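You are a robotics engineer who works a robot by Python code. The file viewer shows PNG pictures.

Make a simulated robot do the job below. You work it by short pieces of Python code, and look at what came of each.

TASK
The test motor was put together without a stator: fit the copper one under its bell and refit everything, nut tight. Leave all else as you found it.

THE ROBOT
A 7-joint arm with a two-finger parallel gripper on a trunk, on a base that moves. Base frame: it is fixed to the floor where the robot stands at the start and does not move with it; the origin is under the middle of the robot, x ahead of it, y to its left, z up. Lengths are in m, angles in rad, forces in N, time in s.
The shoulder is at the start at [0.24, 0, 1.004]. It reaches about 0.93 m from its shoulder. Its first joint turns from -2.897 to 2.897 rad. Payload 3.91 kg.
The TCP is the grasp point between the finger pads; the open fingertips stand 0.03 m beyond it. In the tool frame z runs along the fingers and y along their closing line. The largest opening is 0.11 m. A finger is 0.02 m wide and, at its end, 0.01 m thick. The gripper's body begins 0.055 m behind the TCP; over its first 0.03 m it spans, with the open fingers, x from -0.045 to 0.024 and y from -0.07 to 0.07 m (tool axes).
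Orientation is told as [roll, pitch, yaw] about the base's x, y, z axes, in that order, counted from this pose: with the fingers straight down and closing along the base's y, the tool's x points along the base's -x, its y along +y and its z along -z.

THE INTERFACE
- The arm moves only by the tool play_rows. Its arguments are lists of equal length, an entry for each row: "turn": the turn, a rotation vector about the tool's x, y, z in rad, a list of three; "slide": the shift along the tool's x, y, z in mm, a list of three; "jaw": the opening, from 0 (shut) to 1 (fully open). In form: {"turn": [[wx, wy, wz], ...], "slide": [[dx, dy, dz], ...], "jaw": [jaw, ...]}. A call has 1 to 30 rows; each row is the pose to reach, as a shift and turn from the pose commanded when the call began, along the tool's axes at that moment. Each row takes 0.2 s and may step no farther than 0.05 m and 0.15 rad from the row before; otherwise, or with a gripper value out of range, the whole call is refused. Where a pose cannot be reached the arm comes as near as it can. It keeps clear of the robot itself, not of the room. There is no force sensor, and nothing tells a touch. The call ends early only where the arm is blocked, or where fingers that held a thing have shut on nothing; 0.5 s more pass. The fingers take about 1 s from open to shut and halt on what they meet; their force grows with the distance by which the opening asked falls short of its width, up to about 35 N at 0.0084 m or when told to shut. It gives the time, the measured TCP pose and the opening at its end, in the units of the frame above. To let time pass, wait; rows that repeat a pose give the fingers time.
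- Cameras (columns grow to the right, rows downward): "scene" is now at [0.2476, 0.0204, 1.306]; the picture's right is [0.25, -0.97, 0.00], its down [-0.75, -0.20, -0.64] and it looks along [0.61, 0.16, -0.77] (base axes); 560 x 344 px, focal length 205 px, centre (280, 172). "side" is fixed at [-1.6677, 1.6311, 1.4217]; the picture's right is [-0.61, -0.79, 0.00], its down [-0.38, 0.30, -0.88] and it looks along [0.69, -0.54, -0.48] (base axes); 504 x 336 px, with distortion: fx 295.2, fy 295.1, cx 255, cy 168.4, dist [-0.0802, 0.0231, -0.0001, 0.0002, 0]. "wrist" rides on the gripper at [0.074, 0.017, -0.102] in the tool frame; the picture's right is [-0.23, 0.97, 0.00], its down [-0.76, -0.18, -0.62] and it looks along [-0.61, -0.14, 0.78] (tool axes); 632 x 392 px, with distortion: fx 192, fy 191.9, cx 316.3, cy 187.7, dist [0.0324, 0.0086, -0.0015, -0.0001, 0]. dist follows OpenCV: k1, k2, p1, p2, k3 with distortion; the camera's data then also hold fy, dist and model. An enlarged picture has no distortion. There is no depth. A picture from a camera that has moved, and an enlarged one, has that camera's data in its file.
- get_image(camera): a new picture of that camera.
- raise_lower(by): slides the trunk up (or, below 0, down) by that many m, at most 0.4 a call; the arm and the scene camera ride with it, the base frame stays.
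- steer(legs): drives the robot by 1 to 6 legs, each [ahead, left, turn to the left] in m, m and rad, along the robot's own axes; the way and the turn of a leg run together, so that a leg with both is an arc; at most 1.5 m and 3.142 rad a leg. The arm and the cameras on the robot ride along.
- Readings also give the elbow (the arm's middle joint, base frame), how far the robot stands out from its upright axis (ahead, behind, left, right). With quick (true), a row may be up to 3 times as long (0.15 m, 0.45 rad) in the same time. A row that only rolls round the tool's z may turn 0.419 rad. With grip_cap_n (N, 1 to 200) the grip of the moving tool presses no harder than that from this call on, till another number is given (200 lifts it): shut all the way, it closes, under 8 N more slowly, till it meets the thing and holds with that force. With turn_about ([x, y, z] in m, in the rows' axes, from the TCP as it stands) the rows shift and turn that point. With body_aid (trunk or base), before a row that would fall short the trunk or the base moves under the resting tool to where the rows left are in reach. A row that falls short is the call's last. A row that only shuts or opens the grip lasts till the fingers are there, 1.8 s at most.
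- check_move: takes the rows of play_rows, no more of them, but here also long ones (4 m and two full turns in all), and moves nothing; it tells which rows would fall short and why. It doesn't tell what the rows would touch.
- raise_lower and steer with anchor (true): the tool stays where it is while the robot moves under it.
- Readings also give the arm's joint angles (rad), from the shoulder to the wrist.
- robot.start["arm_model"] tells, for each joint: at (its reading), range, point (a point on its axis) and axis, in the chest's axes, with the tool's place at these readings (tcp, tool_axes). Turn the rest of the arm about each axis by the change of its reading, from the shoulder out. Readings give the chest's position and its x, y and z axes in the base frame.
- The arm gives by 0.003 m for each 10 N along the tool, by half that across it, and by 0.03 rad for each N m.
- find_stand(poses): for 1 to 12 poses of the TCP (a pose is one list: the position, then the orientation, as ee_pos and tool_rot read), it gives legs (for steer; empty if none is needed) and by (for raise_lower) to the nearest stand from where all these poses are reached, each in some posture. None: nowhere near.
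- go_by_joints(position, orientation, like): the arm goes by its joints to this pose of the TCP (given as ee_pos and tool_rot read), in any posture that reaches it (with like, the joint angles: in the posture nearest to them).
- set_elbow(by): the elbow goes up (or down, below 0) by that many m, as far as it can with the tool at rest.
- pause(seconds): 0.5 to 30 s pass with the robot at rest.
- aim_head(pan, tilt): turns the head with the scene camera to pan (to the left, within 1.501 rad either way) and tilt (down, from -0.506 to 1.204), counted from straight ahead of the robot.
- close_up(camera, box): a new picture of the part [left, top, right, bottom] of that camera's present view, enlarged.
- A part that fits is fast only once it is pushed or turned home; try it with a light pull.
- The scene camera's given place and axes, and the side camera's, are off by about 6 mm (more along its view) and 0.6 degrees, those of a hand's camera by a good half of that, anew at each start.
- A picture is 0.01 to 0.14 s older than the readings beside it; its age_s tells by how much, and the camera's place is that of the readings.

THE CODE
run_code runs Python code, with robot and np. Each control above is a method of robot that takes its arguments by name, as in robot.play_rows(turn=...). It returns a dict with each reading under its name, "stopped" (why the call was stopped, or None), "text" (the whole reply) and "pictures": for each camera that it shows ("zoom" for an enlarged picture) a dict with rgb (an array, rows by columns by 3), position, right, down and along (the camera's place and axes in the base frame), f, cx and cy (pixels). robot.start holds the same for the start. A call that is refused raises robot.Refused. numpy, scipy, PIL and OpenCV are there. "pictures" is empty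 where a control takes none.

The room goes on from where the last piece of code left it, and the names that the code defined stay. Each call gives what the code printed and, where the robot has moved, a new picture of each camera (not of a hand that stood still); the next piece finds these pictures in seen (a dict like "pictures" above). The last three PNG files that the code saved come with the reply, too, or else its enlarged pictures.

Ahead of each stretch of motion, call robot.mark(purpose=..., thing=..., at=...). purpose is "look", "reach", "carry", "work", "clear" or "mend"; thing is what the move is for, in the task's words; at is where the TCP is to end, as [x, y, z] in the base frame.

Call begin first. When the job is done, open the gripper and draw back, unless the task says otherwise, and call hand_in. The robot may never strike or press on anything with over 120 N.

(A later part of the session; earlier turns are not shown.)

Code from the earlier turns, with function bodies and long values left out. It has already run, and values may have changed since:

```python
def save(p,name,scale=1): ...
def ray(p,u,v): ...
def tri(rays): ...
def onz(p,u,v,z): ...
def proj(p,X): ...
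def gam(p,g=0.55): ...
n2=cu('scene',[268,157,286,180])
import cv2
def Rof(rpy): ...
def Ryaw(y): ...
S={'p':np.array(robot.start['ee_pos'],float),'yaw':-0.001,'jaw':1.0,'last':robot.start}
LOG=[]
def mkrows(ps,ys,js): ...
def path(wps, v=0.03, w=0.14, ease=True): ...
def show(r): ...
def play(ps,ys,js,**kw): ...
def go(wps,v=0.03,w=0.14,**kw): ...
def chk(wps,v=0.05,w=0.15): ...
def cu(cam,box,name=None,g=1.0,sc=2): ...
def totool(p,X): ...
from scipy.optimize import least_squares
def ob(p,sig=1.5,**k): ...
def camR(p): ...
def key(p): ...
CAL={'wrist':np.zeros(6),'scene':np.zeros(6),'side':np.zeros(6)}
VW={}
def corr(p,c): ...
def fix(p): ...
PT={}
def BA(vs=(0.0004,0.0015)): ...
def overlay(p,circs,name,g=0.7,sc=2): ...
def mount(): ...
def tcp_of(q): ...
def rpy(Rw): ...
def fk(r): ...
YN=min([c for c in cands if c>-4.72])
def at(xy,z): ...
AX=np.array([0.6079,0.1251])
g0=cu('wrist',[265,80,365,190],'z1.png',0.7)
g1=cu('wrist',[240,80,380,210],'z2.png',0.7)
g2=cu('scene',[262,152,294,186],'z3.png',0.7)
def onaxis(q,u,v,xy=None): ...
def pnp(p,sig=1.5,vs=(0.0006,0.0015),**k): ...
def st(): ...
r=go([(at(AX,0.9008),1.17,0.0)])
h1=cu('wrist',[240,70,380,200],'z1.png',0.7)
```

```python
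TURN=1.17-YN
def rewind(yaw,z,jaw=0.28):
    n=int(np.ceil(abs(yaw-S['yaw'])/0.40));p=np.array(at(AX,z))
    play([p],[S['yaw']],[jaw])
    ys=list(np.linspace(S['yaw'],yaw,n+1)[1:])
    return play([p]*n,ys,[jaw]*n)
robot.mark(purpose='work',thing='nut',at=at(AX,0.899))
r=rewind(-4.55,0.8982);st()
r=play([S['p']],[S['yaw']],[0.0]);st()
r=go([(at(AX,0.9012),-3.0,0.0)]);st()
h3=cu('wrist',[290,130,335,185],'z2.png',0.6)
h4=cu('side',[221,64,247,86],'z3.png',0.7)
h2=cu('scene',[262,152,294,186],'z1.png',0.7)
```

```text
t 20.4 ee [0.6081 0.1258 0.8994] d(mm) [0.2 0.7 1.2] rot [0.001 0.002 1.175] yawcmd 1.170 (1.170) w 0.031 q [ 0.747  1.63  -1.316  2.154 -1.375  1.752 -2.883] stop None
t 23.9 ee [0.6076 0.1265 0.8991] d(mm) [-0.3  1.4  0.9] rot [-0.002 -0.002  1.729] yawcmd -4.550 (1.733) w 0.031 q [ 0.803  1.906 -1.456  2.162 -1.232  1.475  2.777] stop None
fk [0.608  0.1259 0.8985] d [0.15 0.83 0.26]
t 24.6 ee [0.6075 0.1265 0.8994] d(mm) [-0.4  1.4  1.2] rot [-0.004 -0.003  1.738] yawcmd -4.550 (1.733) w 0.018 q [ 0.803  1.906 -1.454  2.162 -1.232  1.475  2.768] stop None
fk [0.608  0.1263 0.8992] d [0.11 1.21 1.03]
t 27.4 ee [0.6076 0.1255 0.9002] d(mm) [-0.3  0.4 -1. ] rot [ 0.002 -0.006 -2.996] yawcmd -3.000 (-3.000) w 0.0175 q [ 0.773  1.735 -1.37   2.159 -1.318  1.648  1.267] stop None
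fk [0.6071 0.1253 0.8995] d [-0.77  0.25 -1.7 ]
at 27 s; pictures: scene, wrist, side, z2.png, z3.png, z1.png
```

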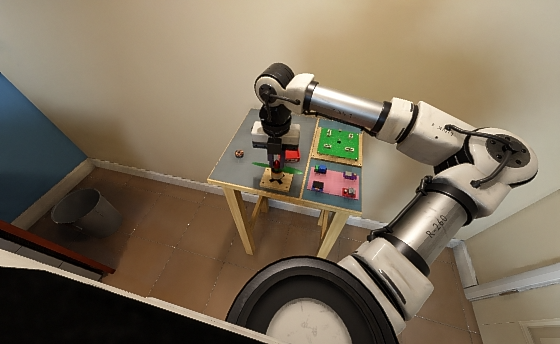

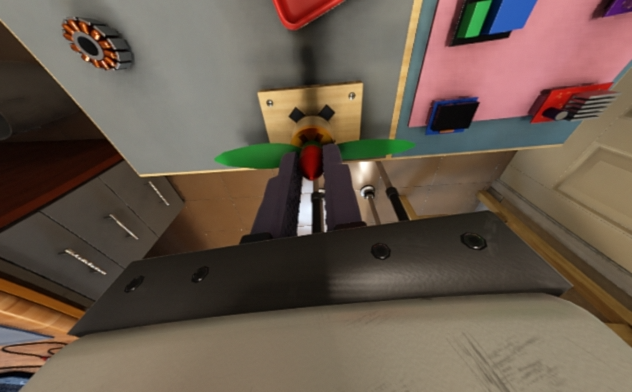

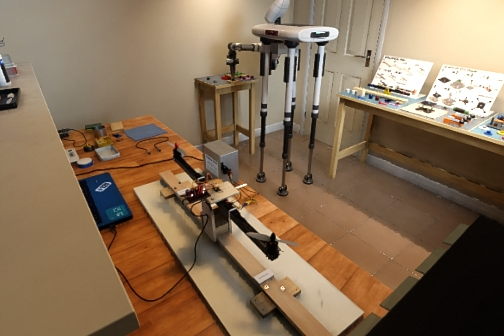

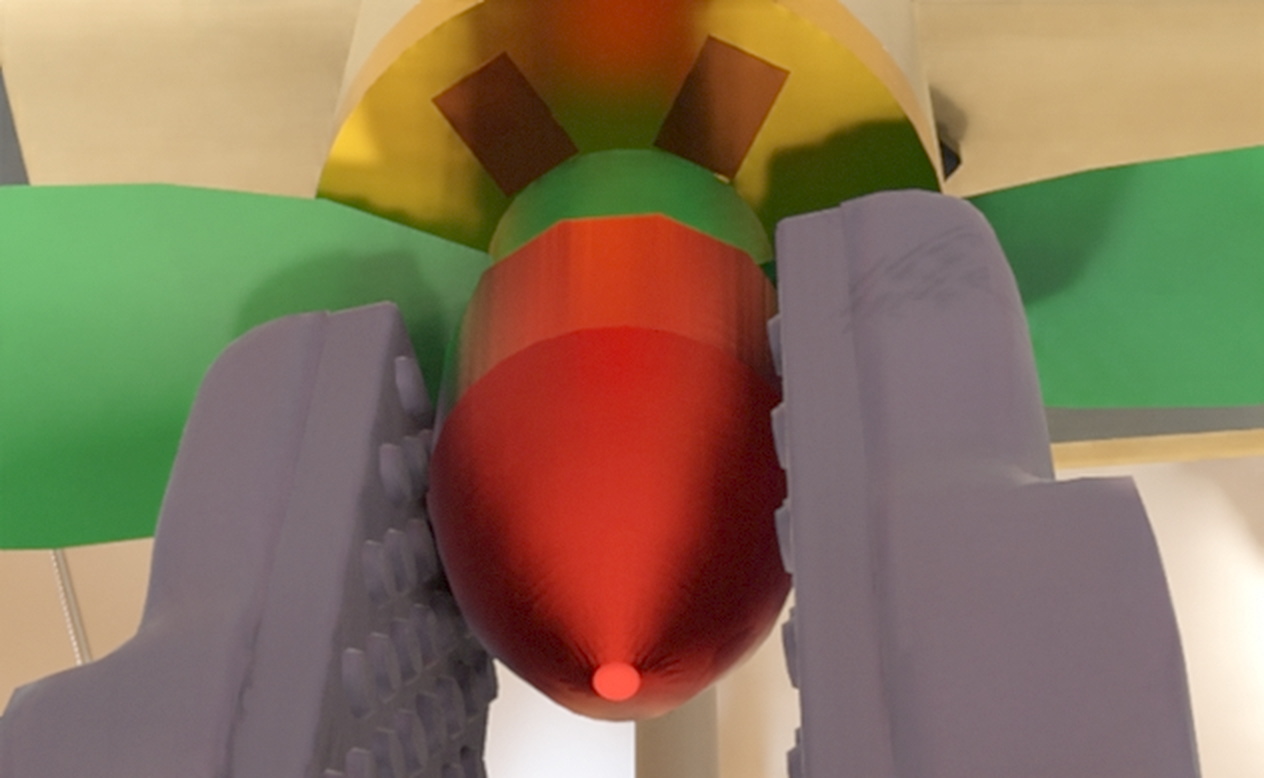

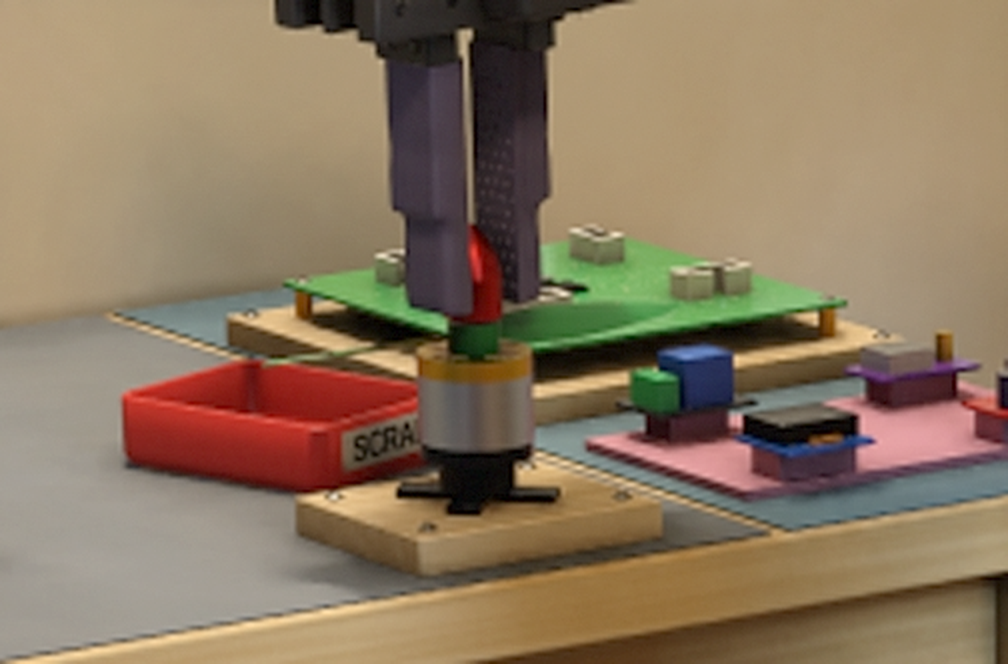

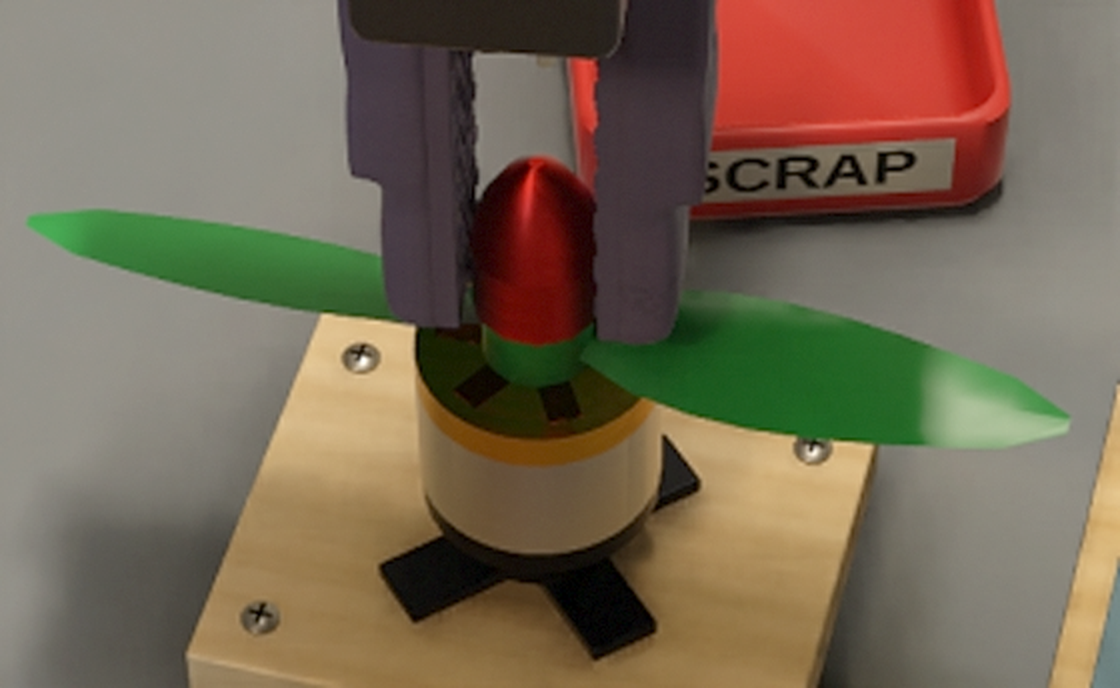

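```python
for y,z in ((-0.6,0.9027),(1.15,0.903)):
    r=go([(at(AX,z),y,0.0)]);p_=st()
    if p_[2]-z>-0.0013: print('free at',TURN+y+4.55);break
h3=cu('wrist',[290,130,335,185],'z2.png',0.6)
h4=cu('side',[221,64,247,86],'z3.png',0.7)
h2=cu('scene',[262,152,294,186],'z1.png',0.7)
```

```text
t 31.4 ee [0.6086 0.1253 0.9007] d(mm) [ 0.7  0.2 -2. ] rot [-0.007 -0.001 -0.601] yawcmd -0.600 (-0.600) w 0.0175 q [ 0.763  1.696 -1.349  2.157 -1.34   1.689 -1.119] stop None
fk [0.6081 0.1253 0.8994] d [ 0.25  0.22 -3.26]
t 34.3 ee [0.6074 0.1255 0.9007] d(mm) [-0.5  0.4 -2.3] rot [0.    0.004 1.148] yawcmd 1.150 (1.150) w 0.0174 q [ 0.752  1.662 -1.33   2.157 -1.36   1.724 -2.861] stop None
fk [0.6081 0.1263 0.9001] d [ 0.19  1.24 -2.87]
at 34 s; pictures: scene, wrist, side, z2.png, z3.png, z1.png
```

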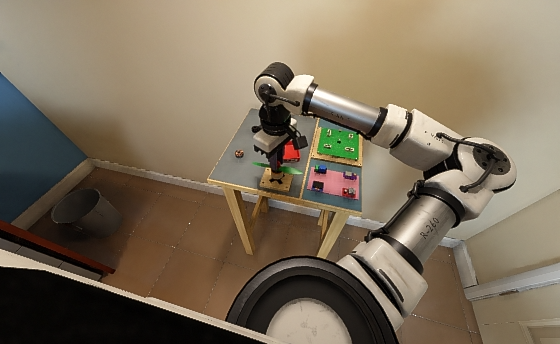

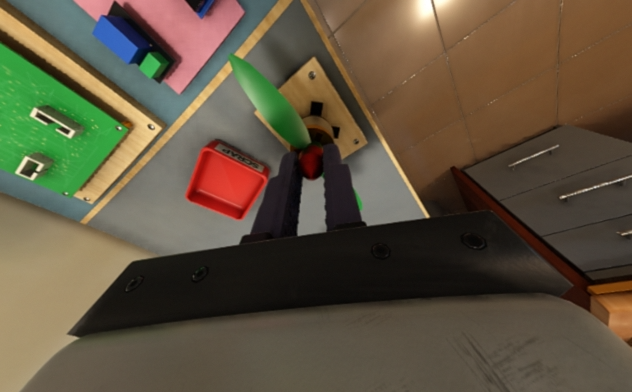

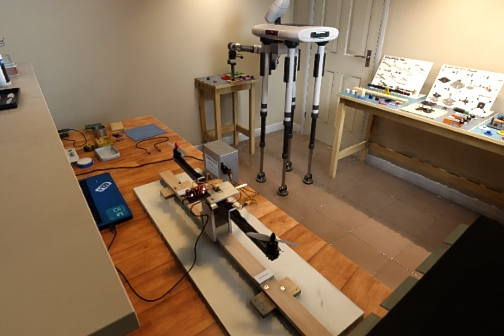

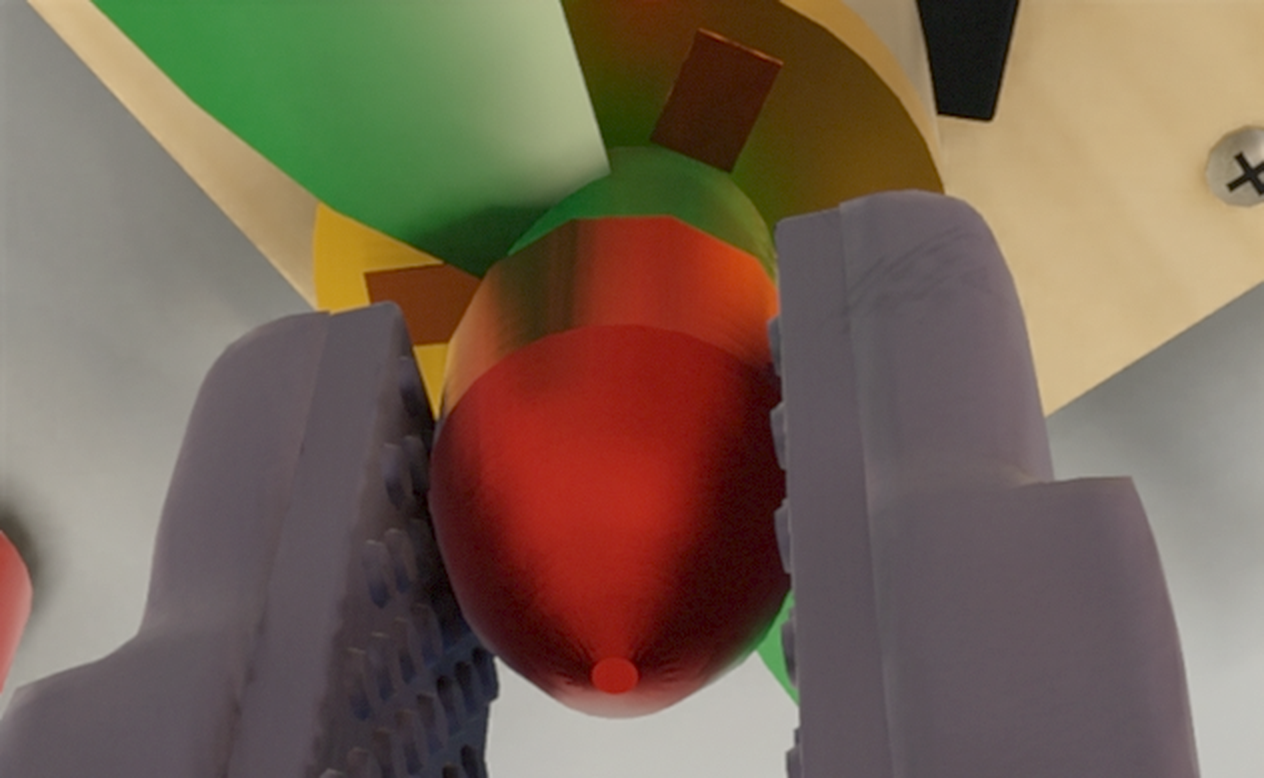

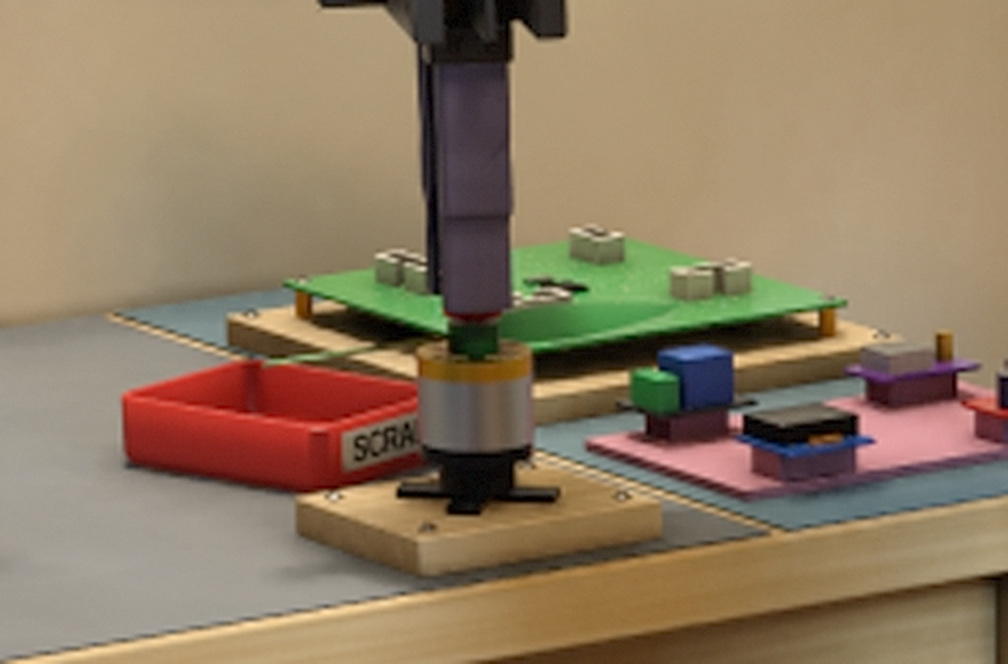

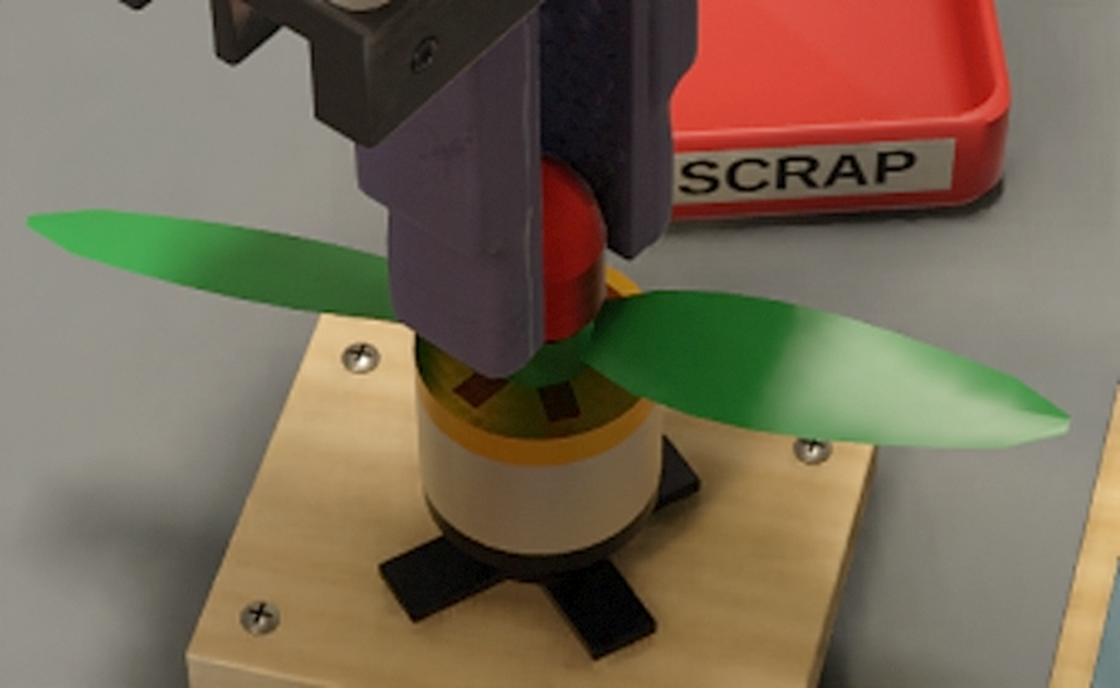

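```python
TURN+=1.15+4.55
robot.mark(purpose='work',thing='nut',at=at(AX,0.90))
r=rewind(-4.55,0.8982);st()
r=play([S['p']],[S['yaw']],[0.0]);z0=st()[2]
for y,z in ((-2.9,z0+0.0032),(-1.1,z0+0.0035),(1.15,z0+0.0038)):
    r=go([(at(AX,z),y,0.0)]);p_=st()
    if p_[2]-z>-0.0014: print('free at',TURN+y+4.55);break
h3=cu('wrist',[290,130,335,185],'z2.png',0.6)
h4=cu('side',[221,64,247,86],'z3.png',0.7)
h2=cu('scene',[262,152,294,186],'z1.png',0.7)
```

```text
t 35.0 ee [0.6093 0.1259 0.8988] d(mm) [1.4 0.8 0.6] rot [-0.001  0.     1.153] yawcmd 1.150 (1.150) w 0.0306 q [ 0.759  1.656 -1.332  2.159 -1.365  1.719 -2.866] stop None
t 38.5 ee [0.6088 0.1263 0.899 ] d(mm) [0.9 1.2 0.8] rot [-0.004  0.     1.733] yawcmd -4.550 (1.733) w 0.0306 q [ 0.81   1.958 -1.484  2.164 -1.204  1.426  2.752] stop None
fk [0.6078 0.125  0.8983] d [-0.08 -0.13  0.06]
t 39.2 ee [0.6078 0.1256 0.8985] d(mm) [-0.1  0.5  0.3] rot [-0.004  0.     1.733] yawcmd -4.550 (1.733) w 0.0176 q [ 0.81   1.958 -1.484  2.164 -1.204  1.426  2.754] stop None
fk [0.6078 0.125  0.8983] d [-0.08 -0.15  0.05]
t 42.0 ee [0.6079 0.1256 0.8988] d(mm) [ 0.   0.5 -2.7] rot [-0.003 -0.001 -2.902] yawcmd -2.900 (-2.900) w 0.0176 q [ 0.782  1.758 -1.382  2.162 -1.311  1.618  1.164] stop None
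fk [0.6082 0.1252 0.8989] d [ 0.31  0.12 -2.52]
t 44.9 ee [0.6076 0.1255 0.9007] d(mm) [-0.3  0.4 -1.1] rot [-0.004  0.001 -1.102] yawcmd -1.100 (-1.100) w 0.0176 q [ 0.768  1.703 -1.353  2.159 -1.333  1.676 -0.623] stop None
fk [0.6073 0.1242 0.9   ] d [-0.58 -0.85 -1.78]
t 48.6 ee [0.6076 0.1254 0.9012] d(mm) [-0.3  0.3 -0.9] rot [0.004 0.003 1.151] yawcmd 1.150 (1.150) w 0.0176 q [ 0.749  1.63  -1.316  2.157 -1.374  1.751 -2.859] stop None
fk [0.6074 0.1252 0.8995] d [-0.54  0.05 -2.52]
at 49 s; pictures: scene, wrist, side, z2.png, z3.png, z1.png
```

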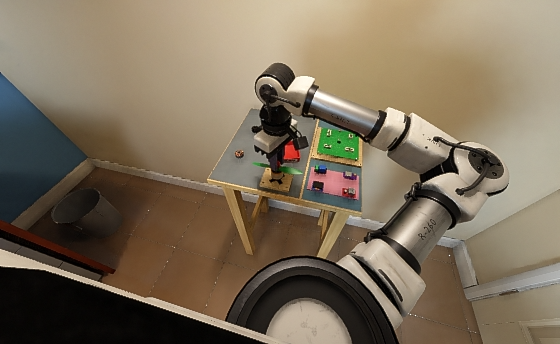

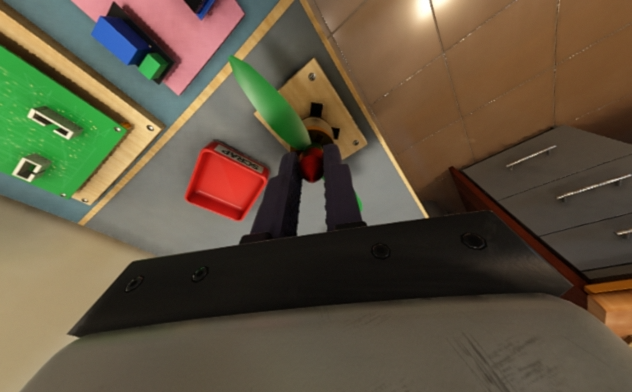

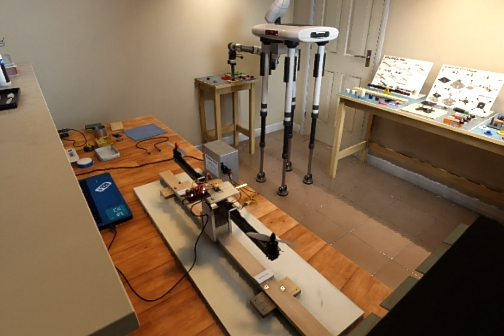

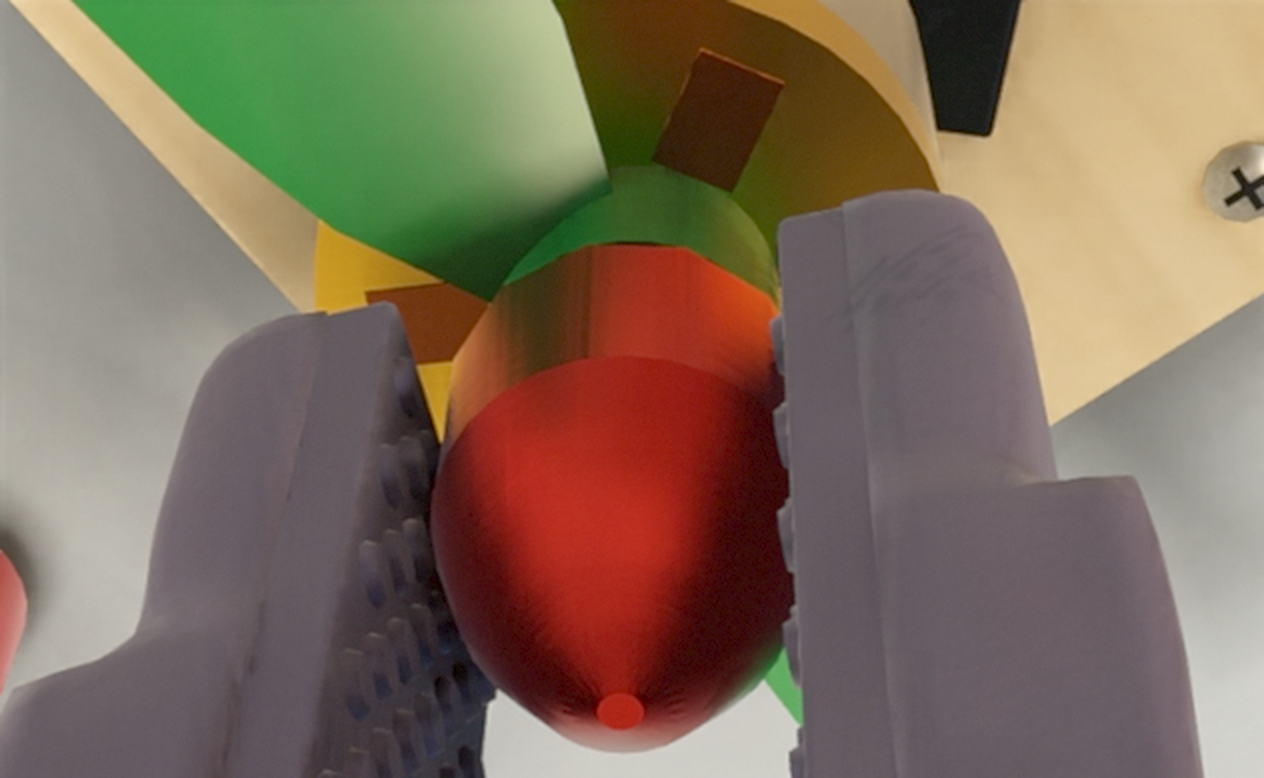

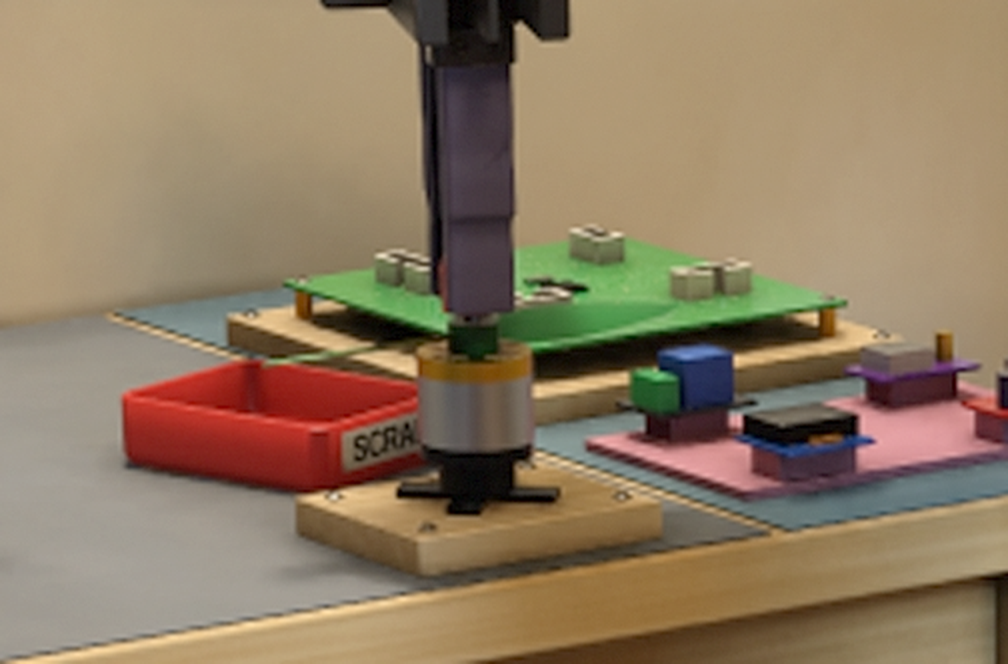

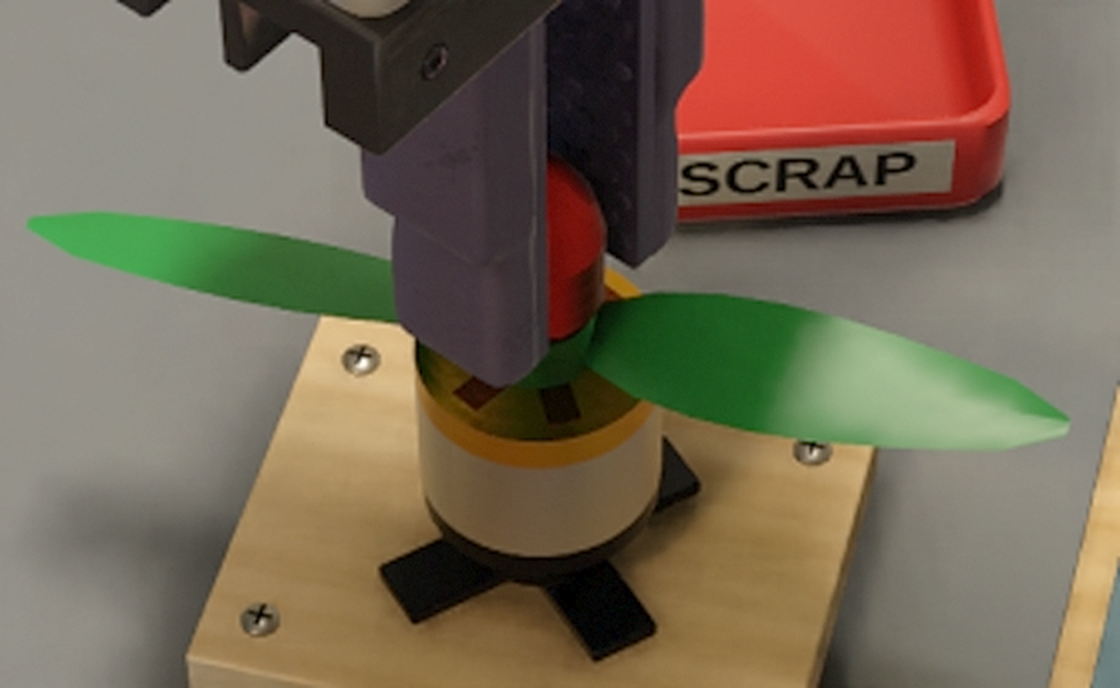

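```python
def rawpx(X):
    # pixel of world point X in the present full wrist picture
    p=dict(robot.get_image(camera='wrist')['pictures']['wrist']);o,R=corr(p,CAL['wrist'])
    out=[]
    for x in X:
        q=R.T@(np.array(x)-o);uv=cv2.projectPoints(q[None],np.zeros(3),np.zeros(3),np.array([[p['f'],0,p['cx']],[0,p['fy'],p['cy']],[0,0,1]]),np.array(p['dist']))[0].ravel();out.append(uv)
    return np.array(out)
h5=cu('wrist',[240,70,380,200],'z1.png',0.7)
pnp(h1,FR=(650,39),FL=(908,439))
print(h1['position'],h5['position'])
print(r['text'])
```

```text
tcp [0.6082 0.1254 0.8984] d [ 0.3   0.31 -2.36] [0.0027 0.0012 1.1737] res 0.95
[0.5647 0.0641 1.    ] [0.5627 0.0645 1.0017]
time: 48.6
ee_pos: [0.6076, 0.1254, 0.9012]
tool_rot: [0.004, 0.003, 1.151]
width: 0.0176
joint angles: [0.749, 1.63, -1.316, 2.157, -1.374, 1.751, -2.859]
elbow: [0.5261, -0.2202, 1.0335]
joints allow a turn about the tool's z of: [5.934, -0.175]
trunk travel left (down, up): [-0.519, 0.163]
robot x, y, heading: [-0.0033, -0.0038, 0.001]
stands out: [0.669, 0.34, 0.34, 0.34]
chest position: [0.1397, 0.0006, 1.0042]
chest axes: [[1.0, 0.0, -0.0004], [0.0, 1.0, 0.0], [0.0004, 0.0, 1.0]]
head pan, tilt: [0.257, 0.881]
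at 49 s; pictures: z1.png
```

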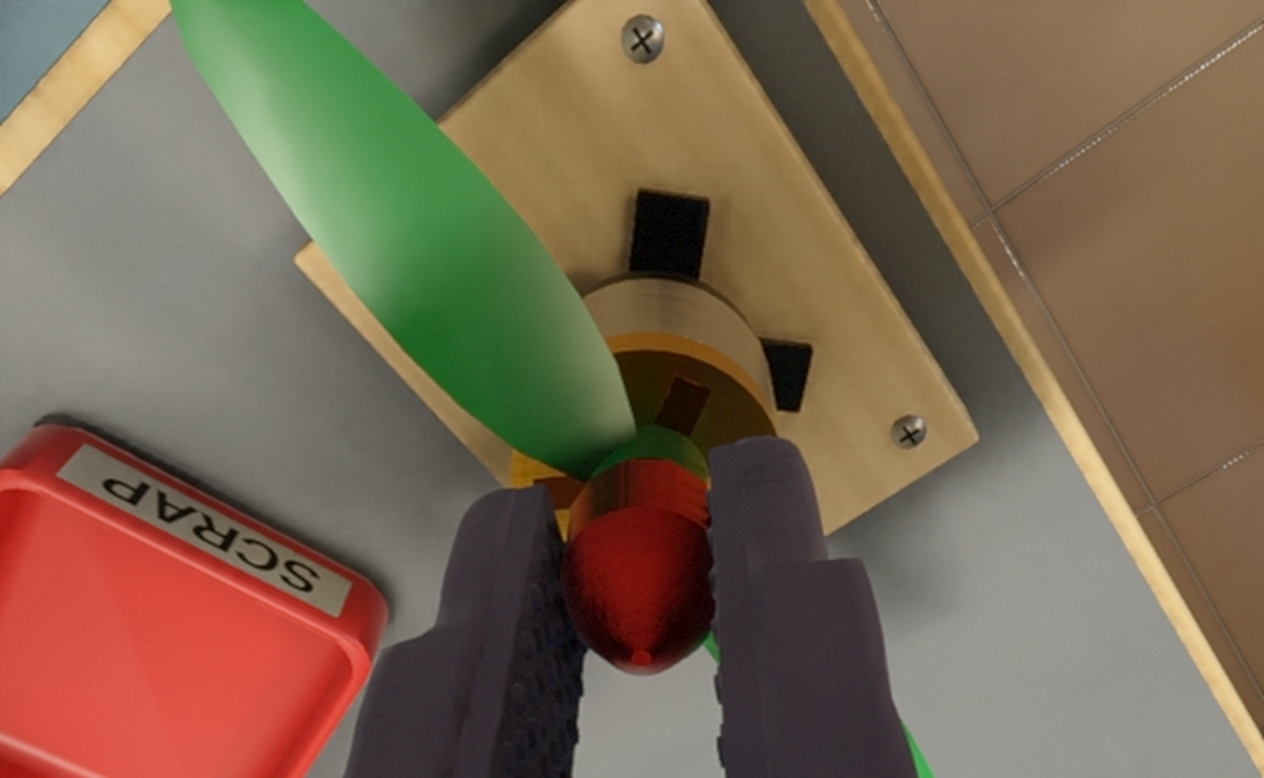

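```python
pnp(h5,FR=(642,39),FL=(909,432))
for p_,y_,r_ in LOG: print(r_['time'],round(y_,2),p_[2].round(4),r_['ee_pos'][2],fk(r_)[0][2].round(4),r_['chest position'],r_['chest axes'][0],r_['width'],r_['trunk travel left (down, up)'])
```

```text
tcp [0.608  0.1253 0.8999] d [ 0.11  0.16 -2.12] [0.0027 0.0023 1.1504] res 0.71
3.0 -1.6 1.005 1.0037 1.0036 [0.1402, 0.0008, 1.0034] [1.0, 0.0, 0.0001] 0.0821 [-0.519, 0.163]
5.7 -3.1 0.972 0.9711 0.9701 [0.1404, 0.0008, 1.0033] [1.0, 0.0, -0.0001] 0.0618 [-0.519, 0.163]
8.4 -4.43 0.8975 0.8986 0.8973 [0.1403, 0.0008, 1.0035] [1.0, 0.0, 0.0] 0.034 [-0.519, 0.163]
9.4 -4.43 0.8972 0.8988 0.8972 [0.1403, 0.0008, 1.0035] [1.0, 0.0, 0.0] 0.0173 [-0.519, 0.163]
12.4 -2.9 0.8975 0.8991 0.8971 [0.1404, 0.0008, 1.0035] [1.0, 0.0, -0.0002] 0.017 [-0.519, 0.163]
15.8 -0.9 0.9005 0.8986 0.8979 [0.1406, 0.0008, 1.0039] [1.0, 0.0, -0.0005] 0.017 [-0.519, 0.163]
19.1 1.17 0.9008 0.8991 0.8981 [0.1408, 0.0009, 1.0034] [1.0, 0.0, -0.0007] 0.017 [-0.519, 0.163]
20.4 1.17 0.8982 0.8994 0.8992 [0.1403, 0.0008, 1.0035] [1.0, 0.0, 0.0] 0.031 [-0.519, 0.163]
23.9 -4.55 0.8982 0.8991 0.8985 [0.1404, 0.0008, 1.0031] [1.0, 0.0, 0.0] 0.031 [-0.519, 0.163]
24.6 -4.55 0.8982 0.8994 0.8992 [0.1403, 0.0008, 1.0032] [1.0, 0.0, 0.0] 0.018 [-0.519, 0.163]
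27.4 -3.0 0.9012 0.9002 0.8995 [0.1404, 0.0008, 1.0038] [1.0, 0.0, -0.0001] 0.0175 [-0.519, 0.163]
31.4 -0.6 0.9027 0.9007 0.8994 [0.1407, 0.0007, 1.0035] [1.0, -0.0001, -0.0006] 0.0175 [-0.519, 0.163]
34.3 1.15 0.903 0.9007 0.9001 [0.1405, 0.0008, 1.0037] [1.0, -0.0001, -0.0003] 0.0174 [-0.519, 0.163]
35.0 1.15 0.8982 0.8988 0.8985 [0.1402, 0.0008, 1.0038] [1.0, -0.0001, 0.0001] 0.0306 [-0.519, 0.163]
38.5 -4.55 0.8982 0.899 0.8983 [0.1404, 0.0008, 1.0039] [1.0, 0.0, -0.0001] 0.0306 [-0.519, 0.163]
39.2 -4.55 0.8982 0.8985 0.8983 [0.1404, 0.0008, 1.0039] [1.0, 0.0, -0.0001] 0.0176 [-0.519, 0.163]
42.0 -2.9 0.9015 0.8988 0.8989 [0.1407, 0.0009, 1.0038] [1.0, 0.0, -0.0005] 0.0176 [-0.519, 0.163]
44.9 -1.1 0.9018 0.9007 0.9 [0.1406, -0.0005, 1.0043] [1.0, 0.0, -0.0005] 0.0176 [-0.519, 0.163]
48.6 1.15 0.9021 0.9012 0.8995 [0.1397, 0.0006, 1.0042] [1.0, 0.0, -0.0004] 0.0176 [-0.519, 0.163]
at 49 s; pictures: none, as the robot has not moved
```

```python
r=go([(at(AX,0.9052),1.15,0.0)],v=0.002);p_=st();print(r['chest position'],r['chest axes'][0])
h3=cu('wrist',[290,130,335,185],'z2.png',0.6)
h4=cu('side',[221,64,247,86],'z3.png',0.7)
```

```text
t 49.2 ee [0.6077 0.1254 0.9012] d(mm) [-0.2  0.3 -4. ] rot [0.004 0.003 1.15 ] yawcmd 1.150 (1.150) w 0.0176 q [ 0.749  1.63  -1.314  2.159 -1.372  1.752 -2.857] stop None
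fk [0.6069 0.1255 0.8995] d [-1.02  0.38 -5.66]
[0.1402, 0.0008, 1.0039] [1.0, 0.0, -0.0009]
at 49 s; pictures: scene, wrist, side, z2.png, z3.png
```

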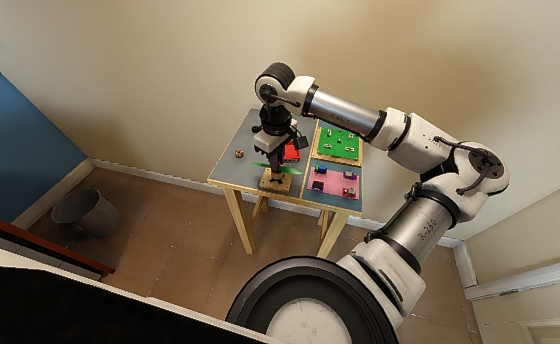

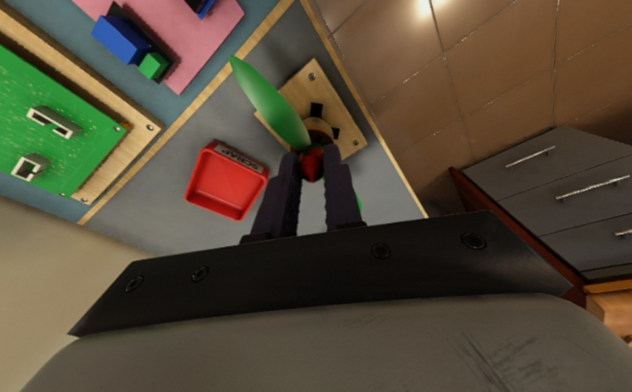

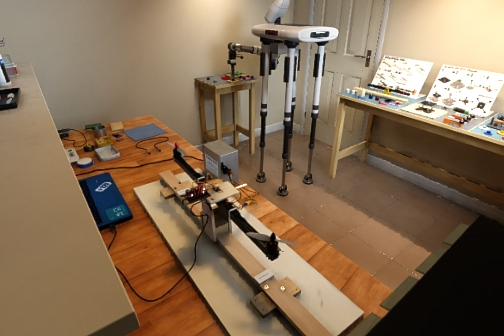

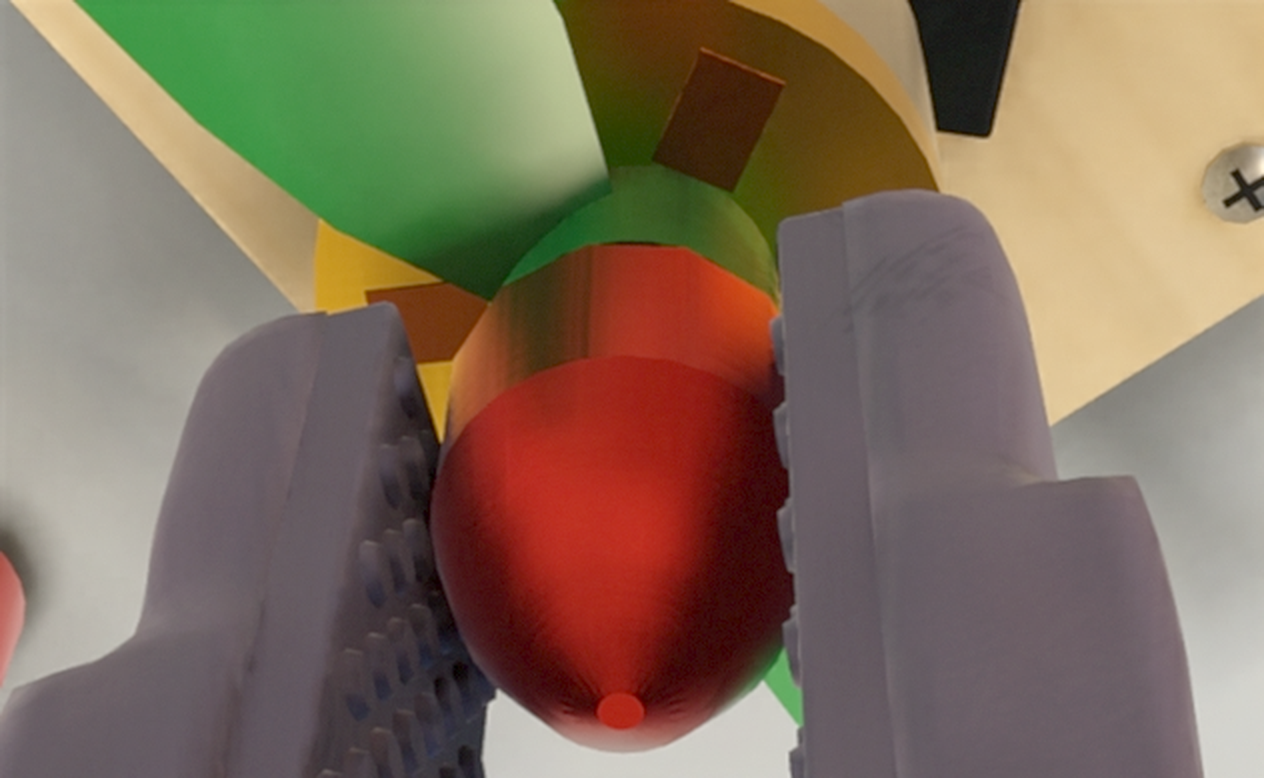

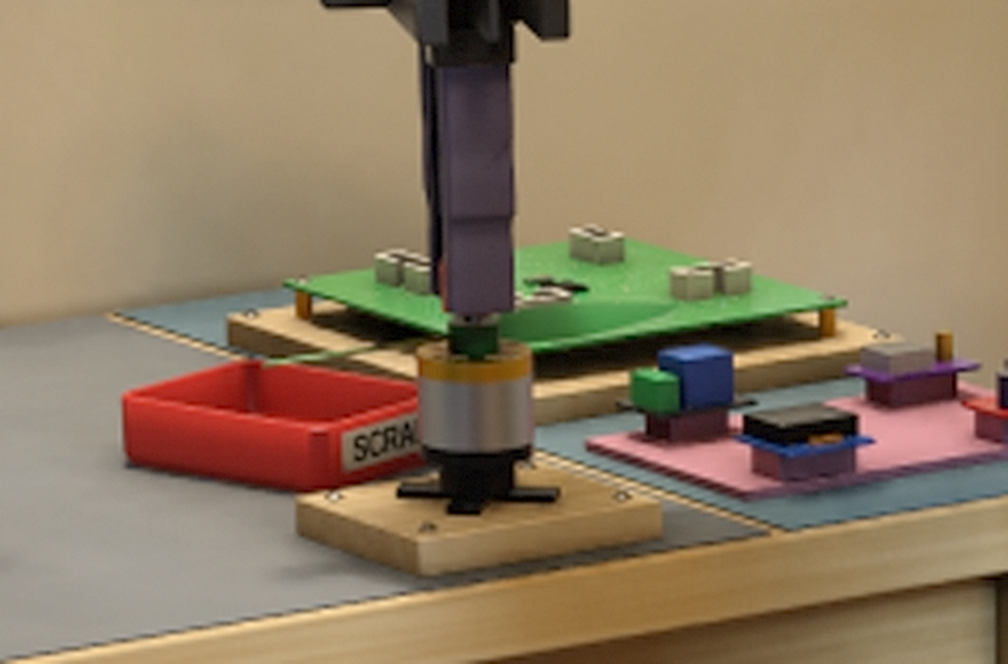

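```python
TURN+=1.15+4.55
def st():
    r=S['last'];p_=fk(r)[0]-np.array([0.0004,0.0007,0.0]);print('fk',p_,'d',np.round((p_-S['p'])*1000,2),'tilt',r['chest axes'][0][2]);return p_
robot.mark(purpose='work',thing='nut',at=at(AX,0.901))
r=rewind(-4.55,0.8992);st()
r=play([S['p']],[S['yaw']],[0.0]);z0=st()[2]
for y,z in ((-2.3,z0+0.0045),(-0.6,z0+0.0048),(1.15,z0+0.0051)):
    r=go([(at(AX,z),y,0.0)]);p_=st()
    if p_[2]-z>-0.002: print('free at',TURN+y+4.55);break
h3=cu('wrist',[290,130,335,185],'z2.png',0.6)
h4=cu('side',[221,64,247,86],'z3.png',0.7)
h2=cu('scene',[262,152,294,186],'z1.png',0.7)
```

```text
t 50.0 ee [0.6084 0.1243 0.9022] d(mm) [ 0.5 -0.8  3. ] rot [-0.003 -0.003  1.149] yawcmd 1.150 (1.150) w 0.0313 q [ 0.752  1.63  -1.314  2.162 -1.381  1.749 -2.855] stop None
t 53.4 ee [0.6081 0.1244 0.9017] d(mm) [ 0.2 -0.7  2.5] rot [-0.001  0.003  1.73 ] yawcmd -4.550 (1.733) w 0.0313 q [ 0.805  1.916 -1.463  2.162 -1.225  1.466  2.768] stop None
fk [0.6067 0.1251 0.8993] d [-1.17 -0.01  0.07] tilt 0.0002
t 54.2 ee [0.6072 0.1255 0.9009] d(mm) [-0.7  0.4  1.7] rot [0.    0.001 1.732] yawcmd -4.550 (1.733) w 0.0175 q [ 0.805  1.916 -1.463  2.162 -1.225  1.466  2.766] stop None
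fk [0.6069 0.125  0.8992] d [-0.99 -0.1  -0.01] tilt 0.0
t 58.0 ee [0.6074 0.1257 0.9013] d(mm) [-0.5  0.6 -2.4] rot [ 0.002 -0.006 -2.296] yawcmd -2.300 (-2.300) w 0.0175 q [ 0.757  1.67  -1.332  2.159 -1.353  1.716  0.583] stop None
fk [0.6076 0.1249 0.8994] d [-0.35 -0.24 -4.28] tilt -0.0008
t 60.9 ee [0.6078 0.1266 0.8999] d(mm) [-0.1  1.5 -4.1] rot [-0.006  0.002 -0.599] yawcmd -0.600 (-0.600) w 0.0175 q [ 0.764  1.7   -1.349  2.157 -1.335  1.684 -1.121] stop None
fk [0.6073 0.1246 0.9012] d [-0.6  -0.45 -2.82] tilt -0.0007
t 63.8 ee [0.6079 0.1267 0.9003] d(mm) [ 0.   1.6 -4. ] rot [0.004 0.004 1.149] yawcmd 1.150 (1.150) w 0.0174 q [ 0.756  1.663 -1.328  2.157 -1.354  1.723 -2.862] stop None
fk [0.6074 0.1241 0.9014] d [-0.45 -0.97 -2.94] tilt -0.0008
at 64 s; pictures: scene, wrist, side, z2.png, z3.png, z1.png
```

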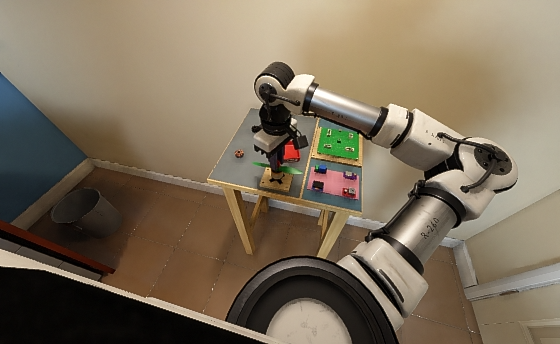

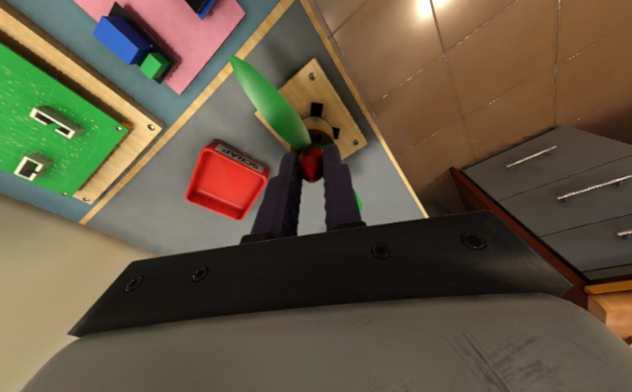

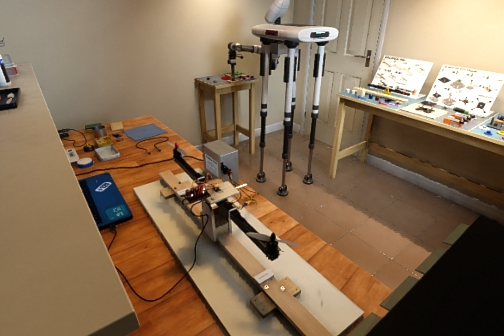

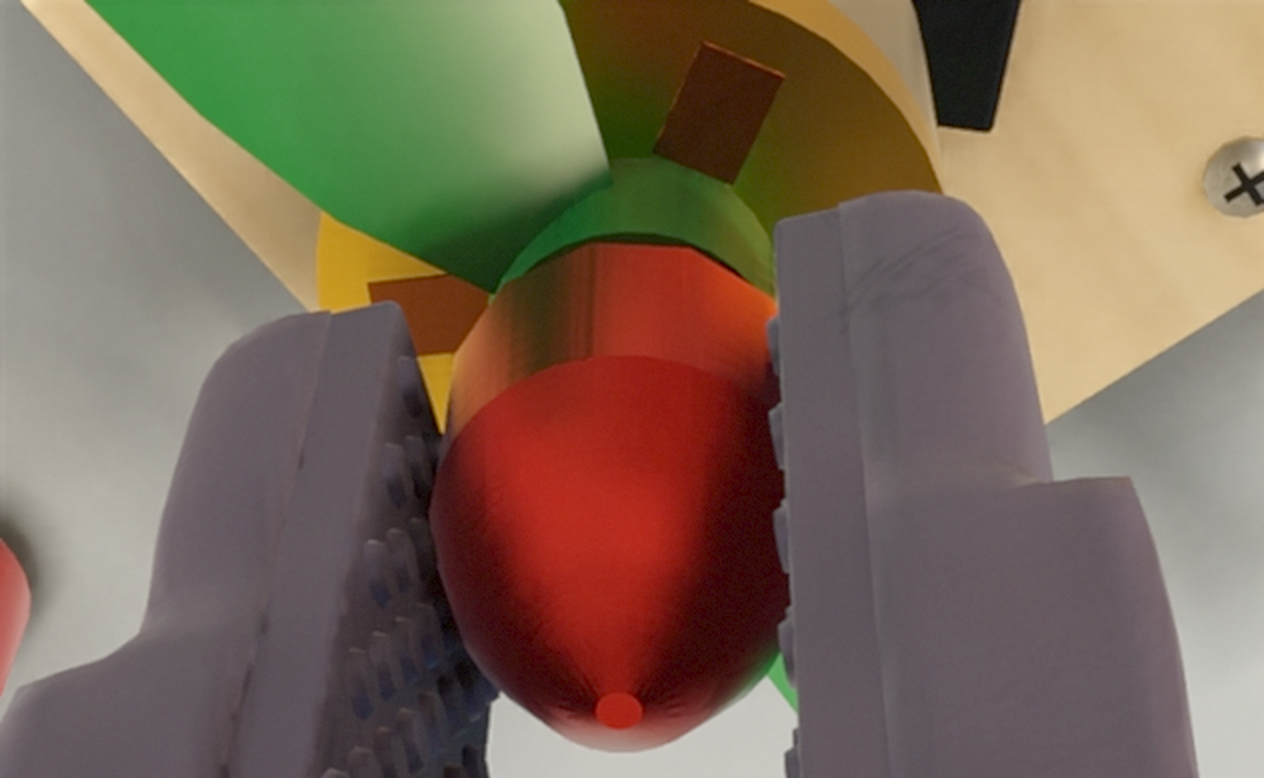

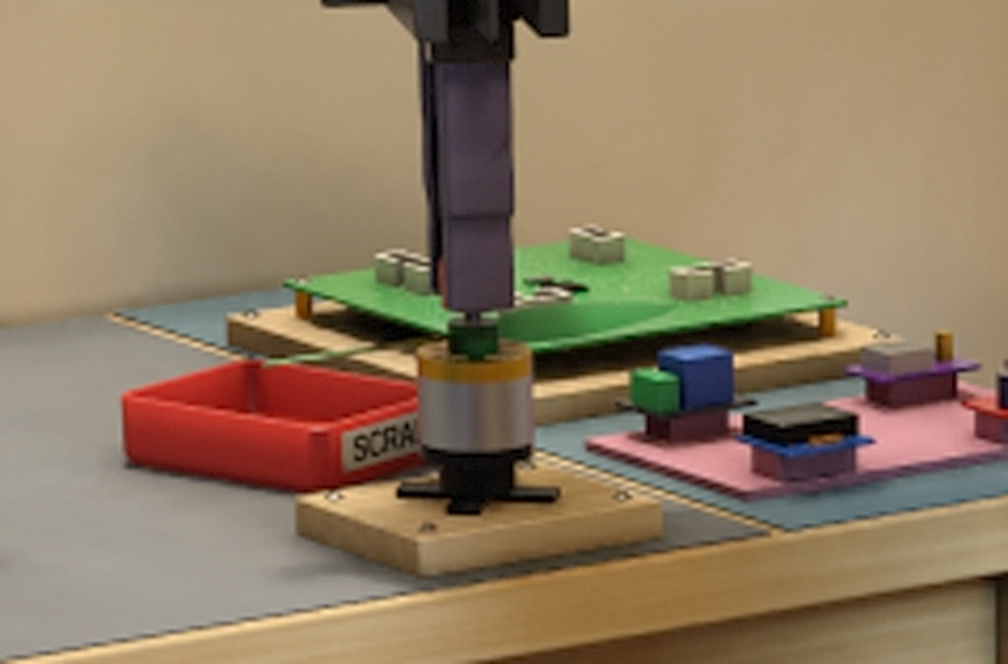

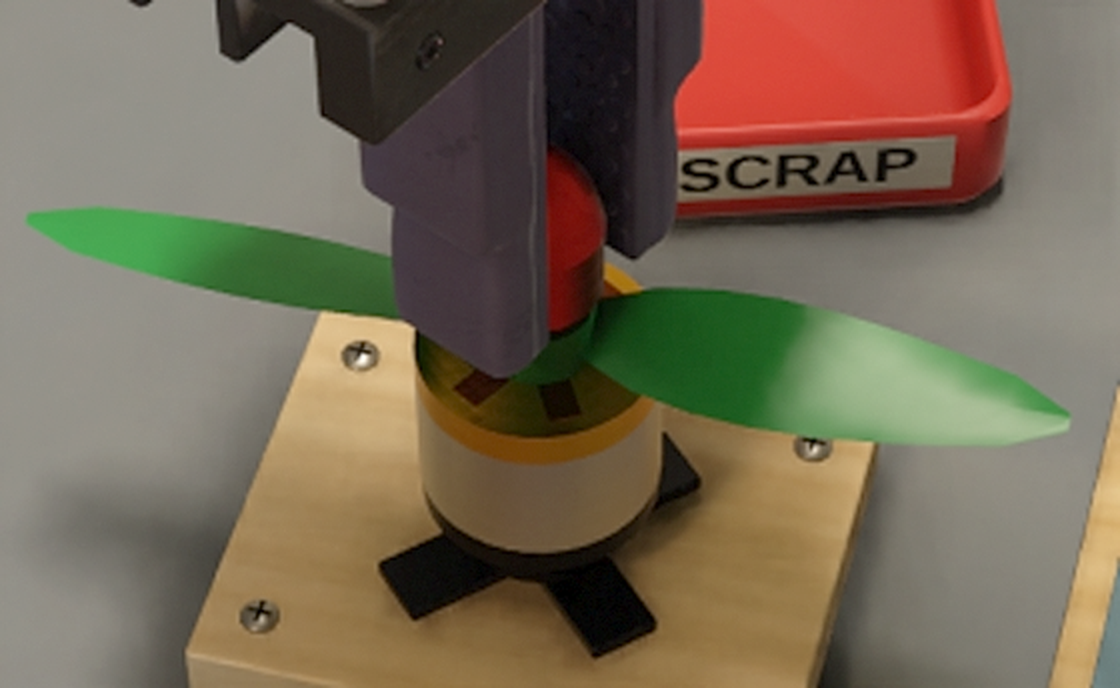

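```python
def unstroke(zg):
    global TURN
    TURN+=S['yaw']+4.55
    robot.mark(purpose='work',thing='nut',at=at(AX,zg+0.001))
    rewind(-4.55,zg);st()
    play([S['p']],[S['yaw']],[0.0]);st()
    for y,z in ((-1.9,zg+0.0045),(1.15,zg+0.005)):
        r=go([(at(AX,z),y,0.0)],w=0.148);p_=st()
        if r['chest axes'][0][2]>-0.00025 or r['stopped']: print('free? at',TURN+y+4.55);return True
    return False
fr=unstroke(0.900)
h3=cu('wrist',[290,130,335,185],'z2.png',0.6)
h4=cu('side',[221,64,247,86],'z3.png',0.7)
h2=cu('scene',[262,152,294,186],'z1.png',0.7)
```

```text
t 64.6 ee [0.6101 0.1261 0.9028] d(mm) [2.2 1.  2.8] rot [0.002 0.004 1.151] yawcmd 1.150 (1.150) w 0.0306 q [ 0.754  1.665 -1.328  2.154 -1.356  1.724 -2.866] stop None
t 68.0 ee [0.6076 0.1257 0.9015] d(mm) [-0.3  0.6  1.5] rot [-0.003 -0.002  1.734] yawcmd -4.550 (1.733) w 0.0306 q [ 0.81   1.96  -1.48   2.161 -1.197  1.428  2.751] stop None
fk [0.6072 0.1241 0.9014] d [-0.72 -1.03  1.38] tilt -0.0001
t 68.7 ee [0.6074 0.1256 0.9016] d(mm) [-0.5  0.5  1.6] rot [-0.003 -0.002  1.734] yawcmd -4.550 (1.733) w 0.0175 q [ 0.81   1.96  -1.48   2.161 -1.197  1.428  2.751] stop None
fk [0.6071 0.1241 0.9014] d [-0.81 -1.03  1.43] tilt 0.0
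t 72.8 ee [0.6078 0.125  0.9066] d(mm) [-0.1 -0.1  2.1] rot [ 0.002 -0.002 -1.895] yawcmd -1.900 (-1.900) w 0.017 q [ 0.759  1.674 -1.323  2.155 -1.349  1.721  0.18 ] stop None
fk [0.6088 0.1237 0.9046] d [ 0.89 -1.44  0.09] tilt -0.0002
free? at 25.34652920125507
at 73 s; pictures: scene, wrist, side, z2.png, z3.png, z1.png
```

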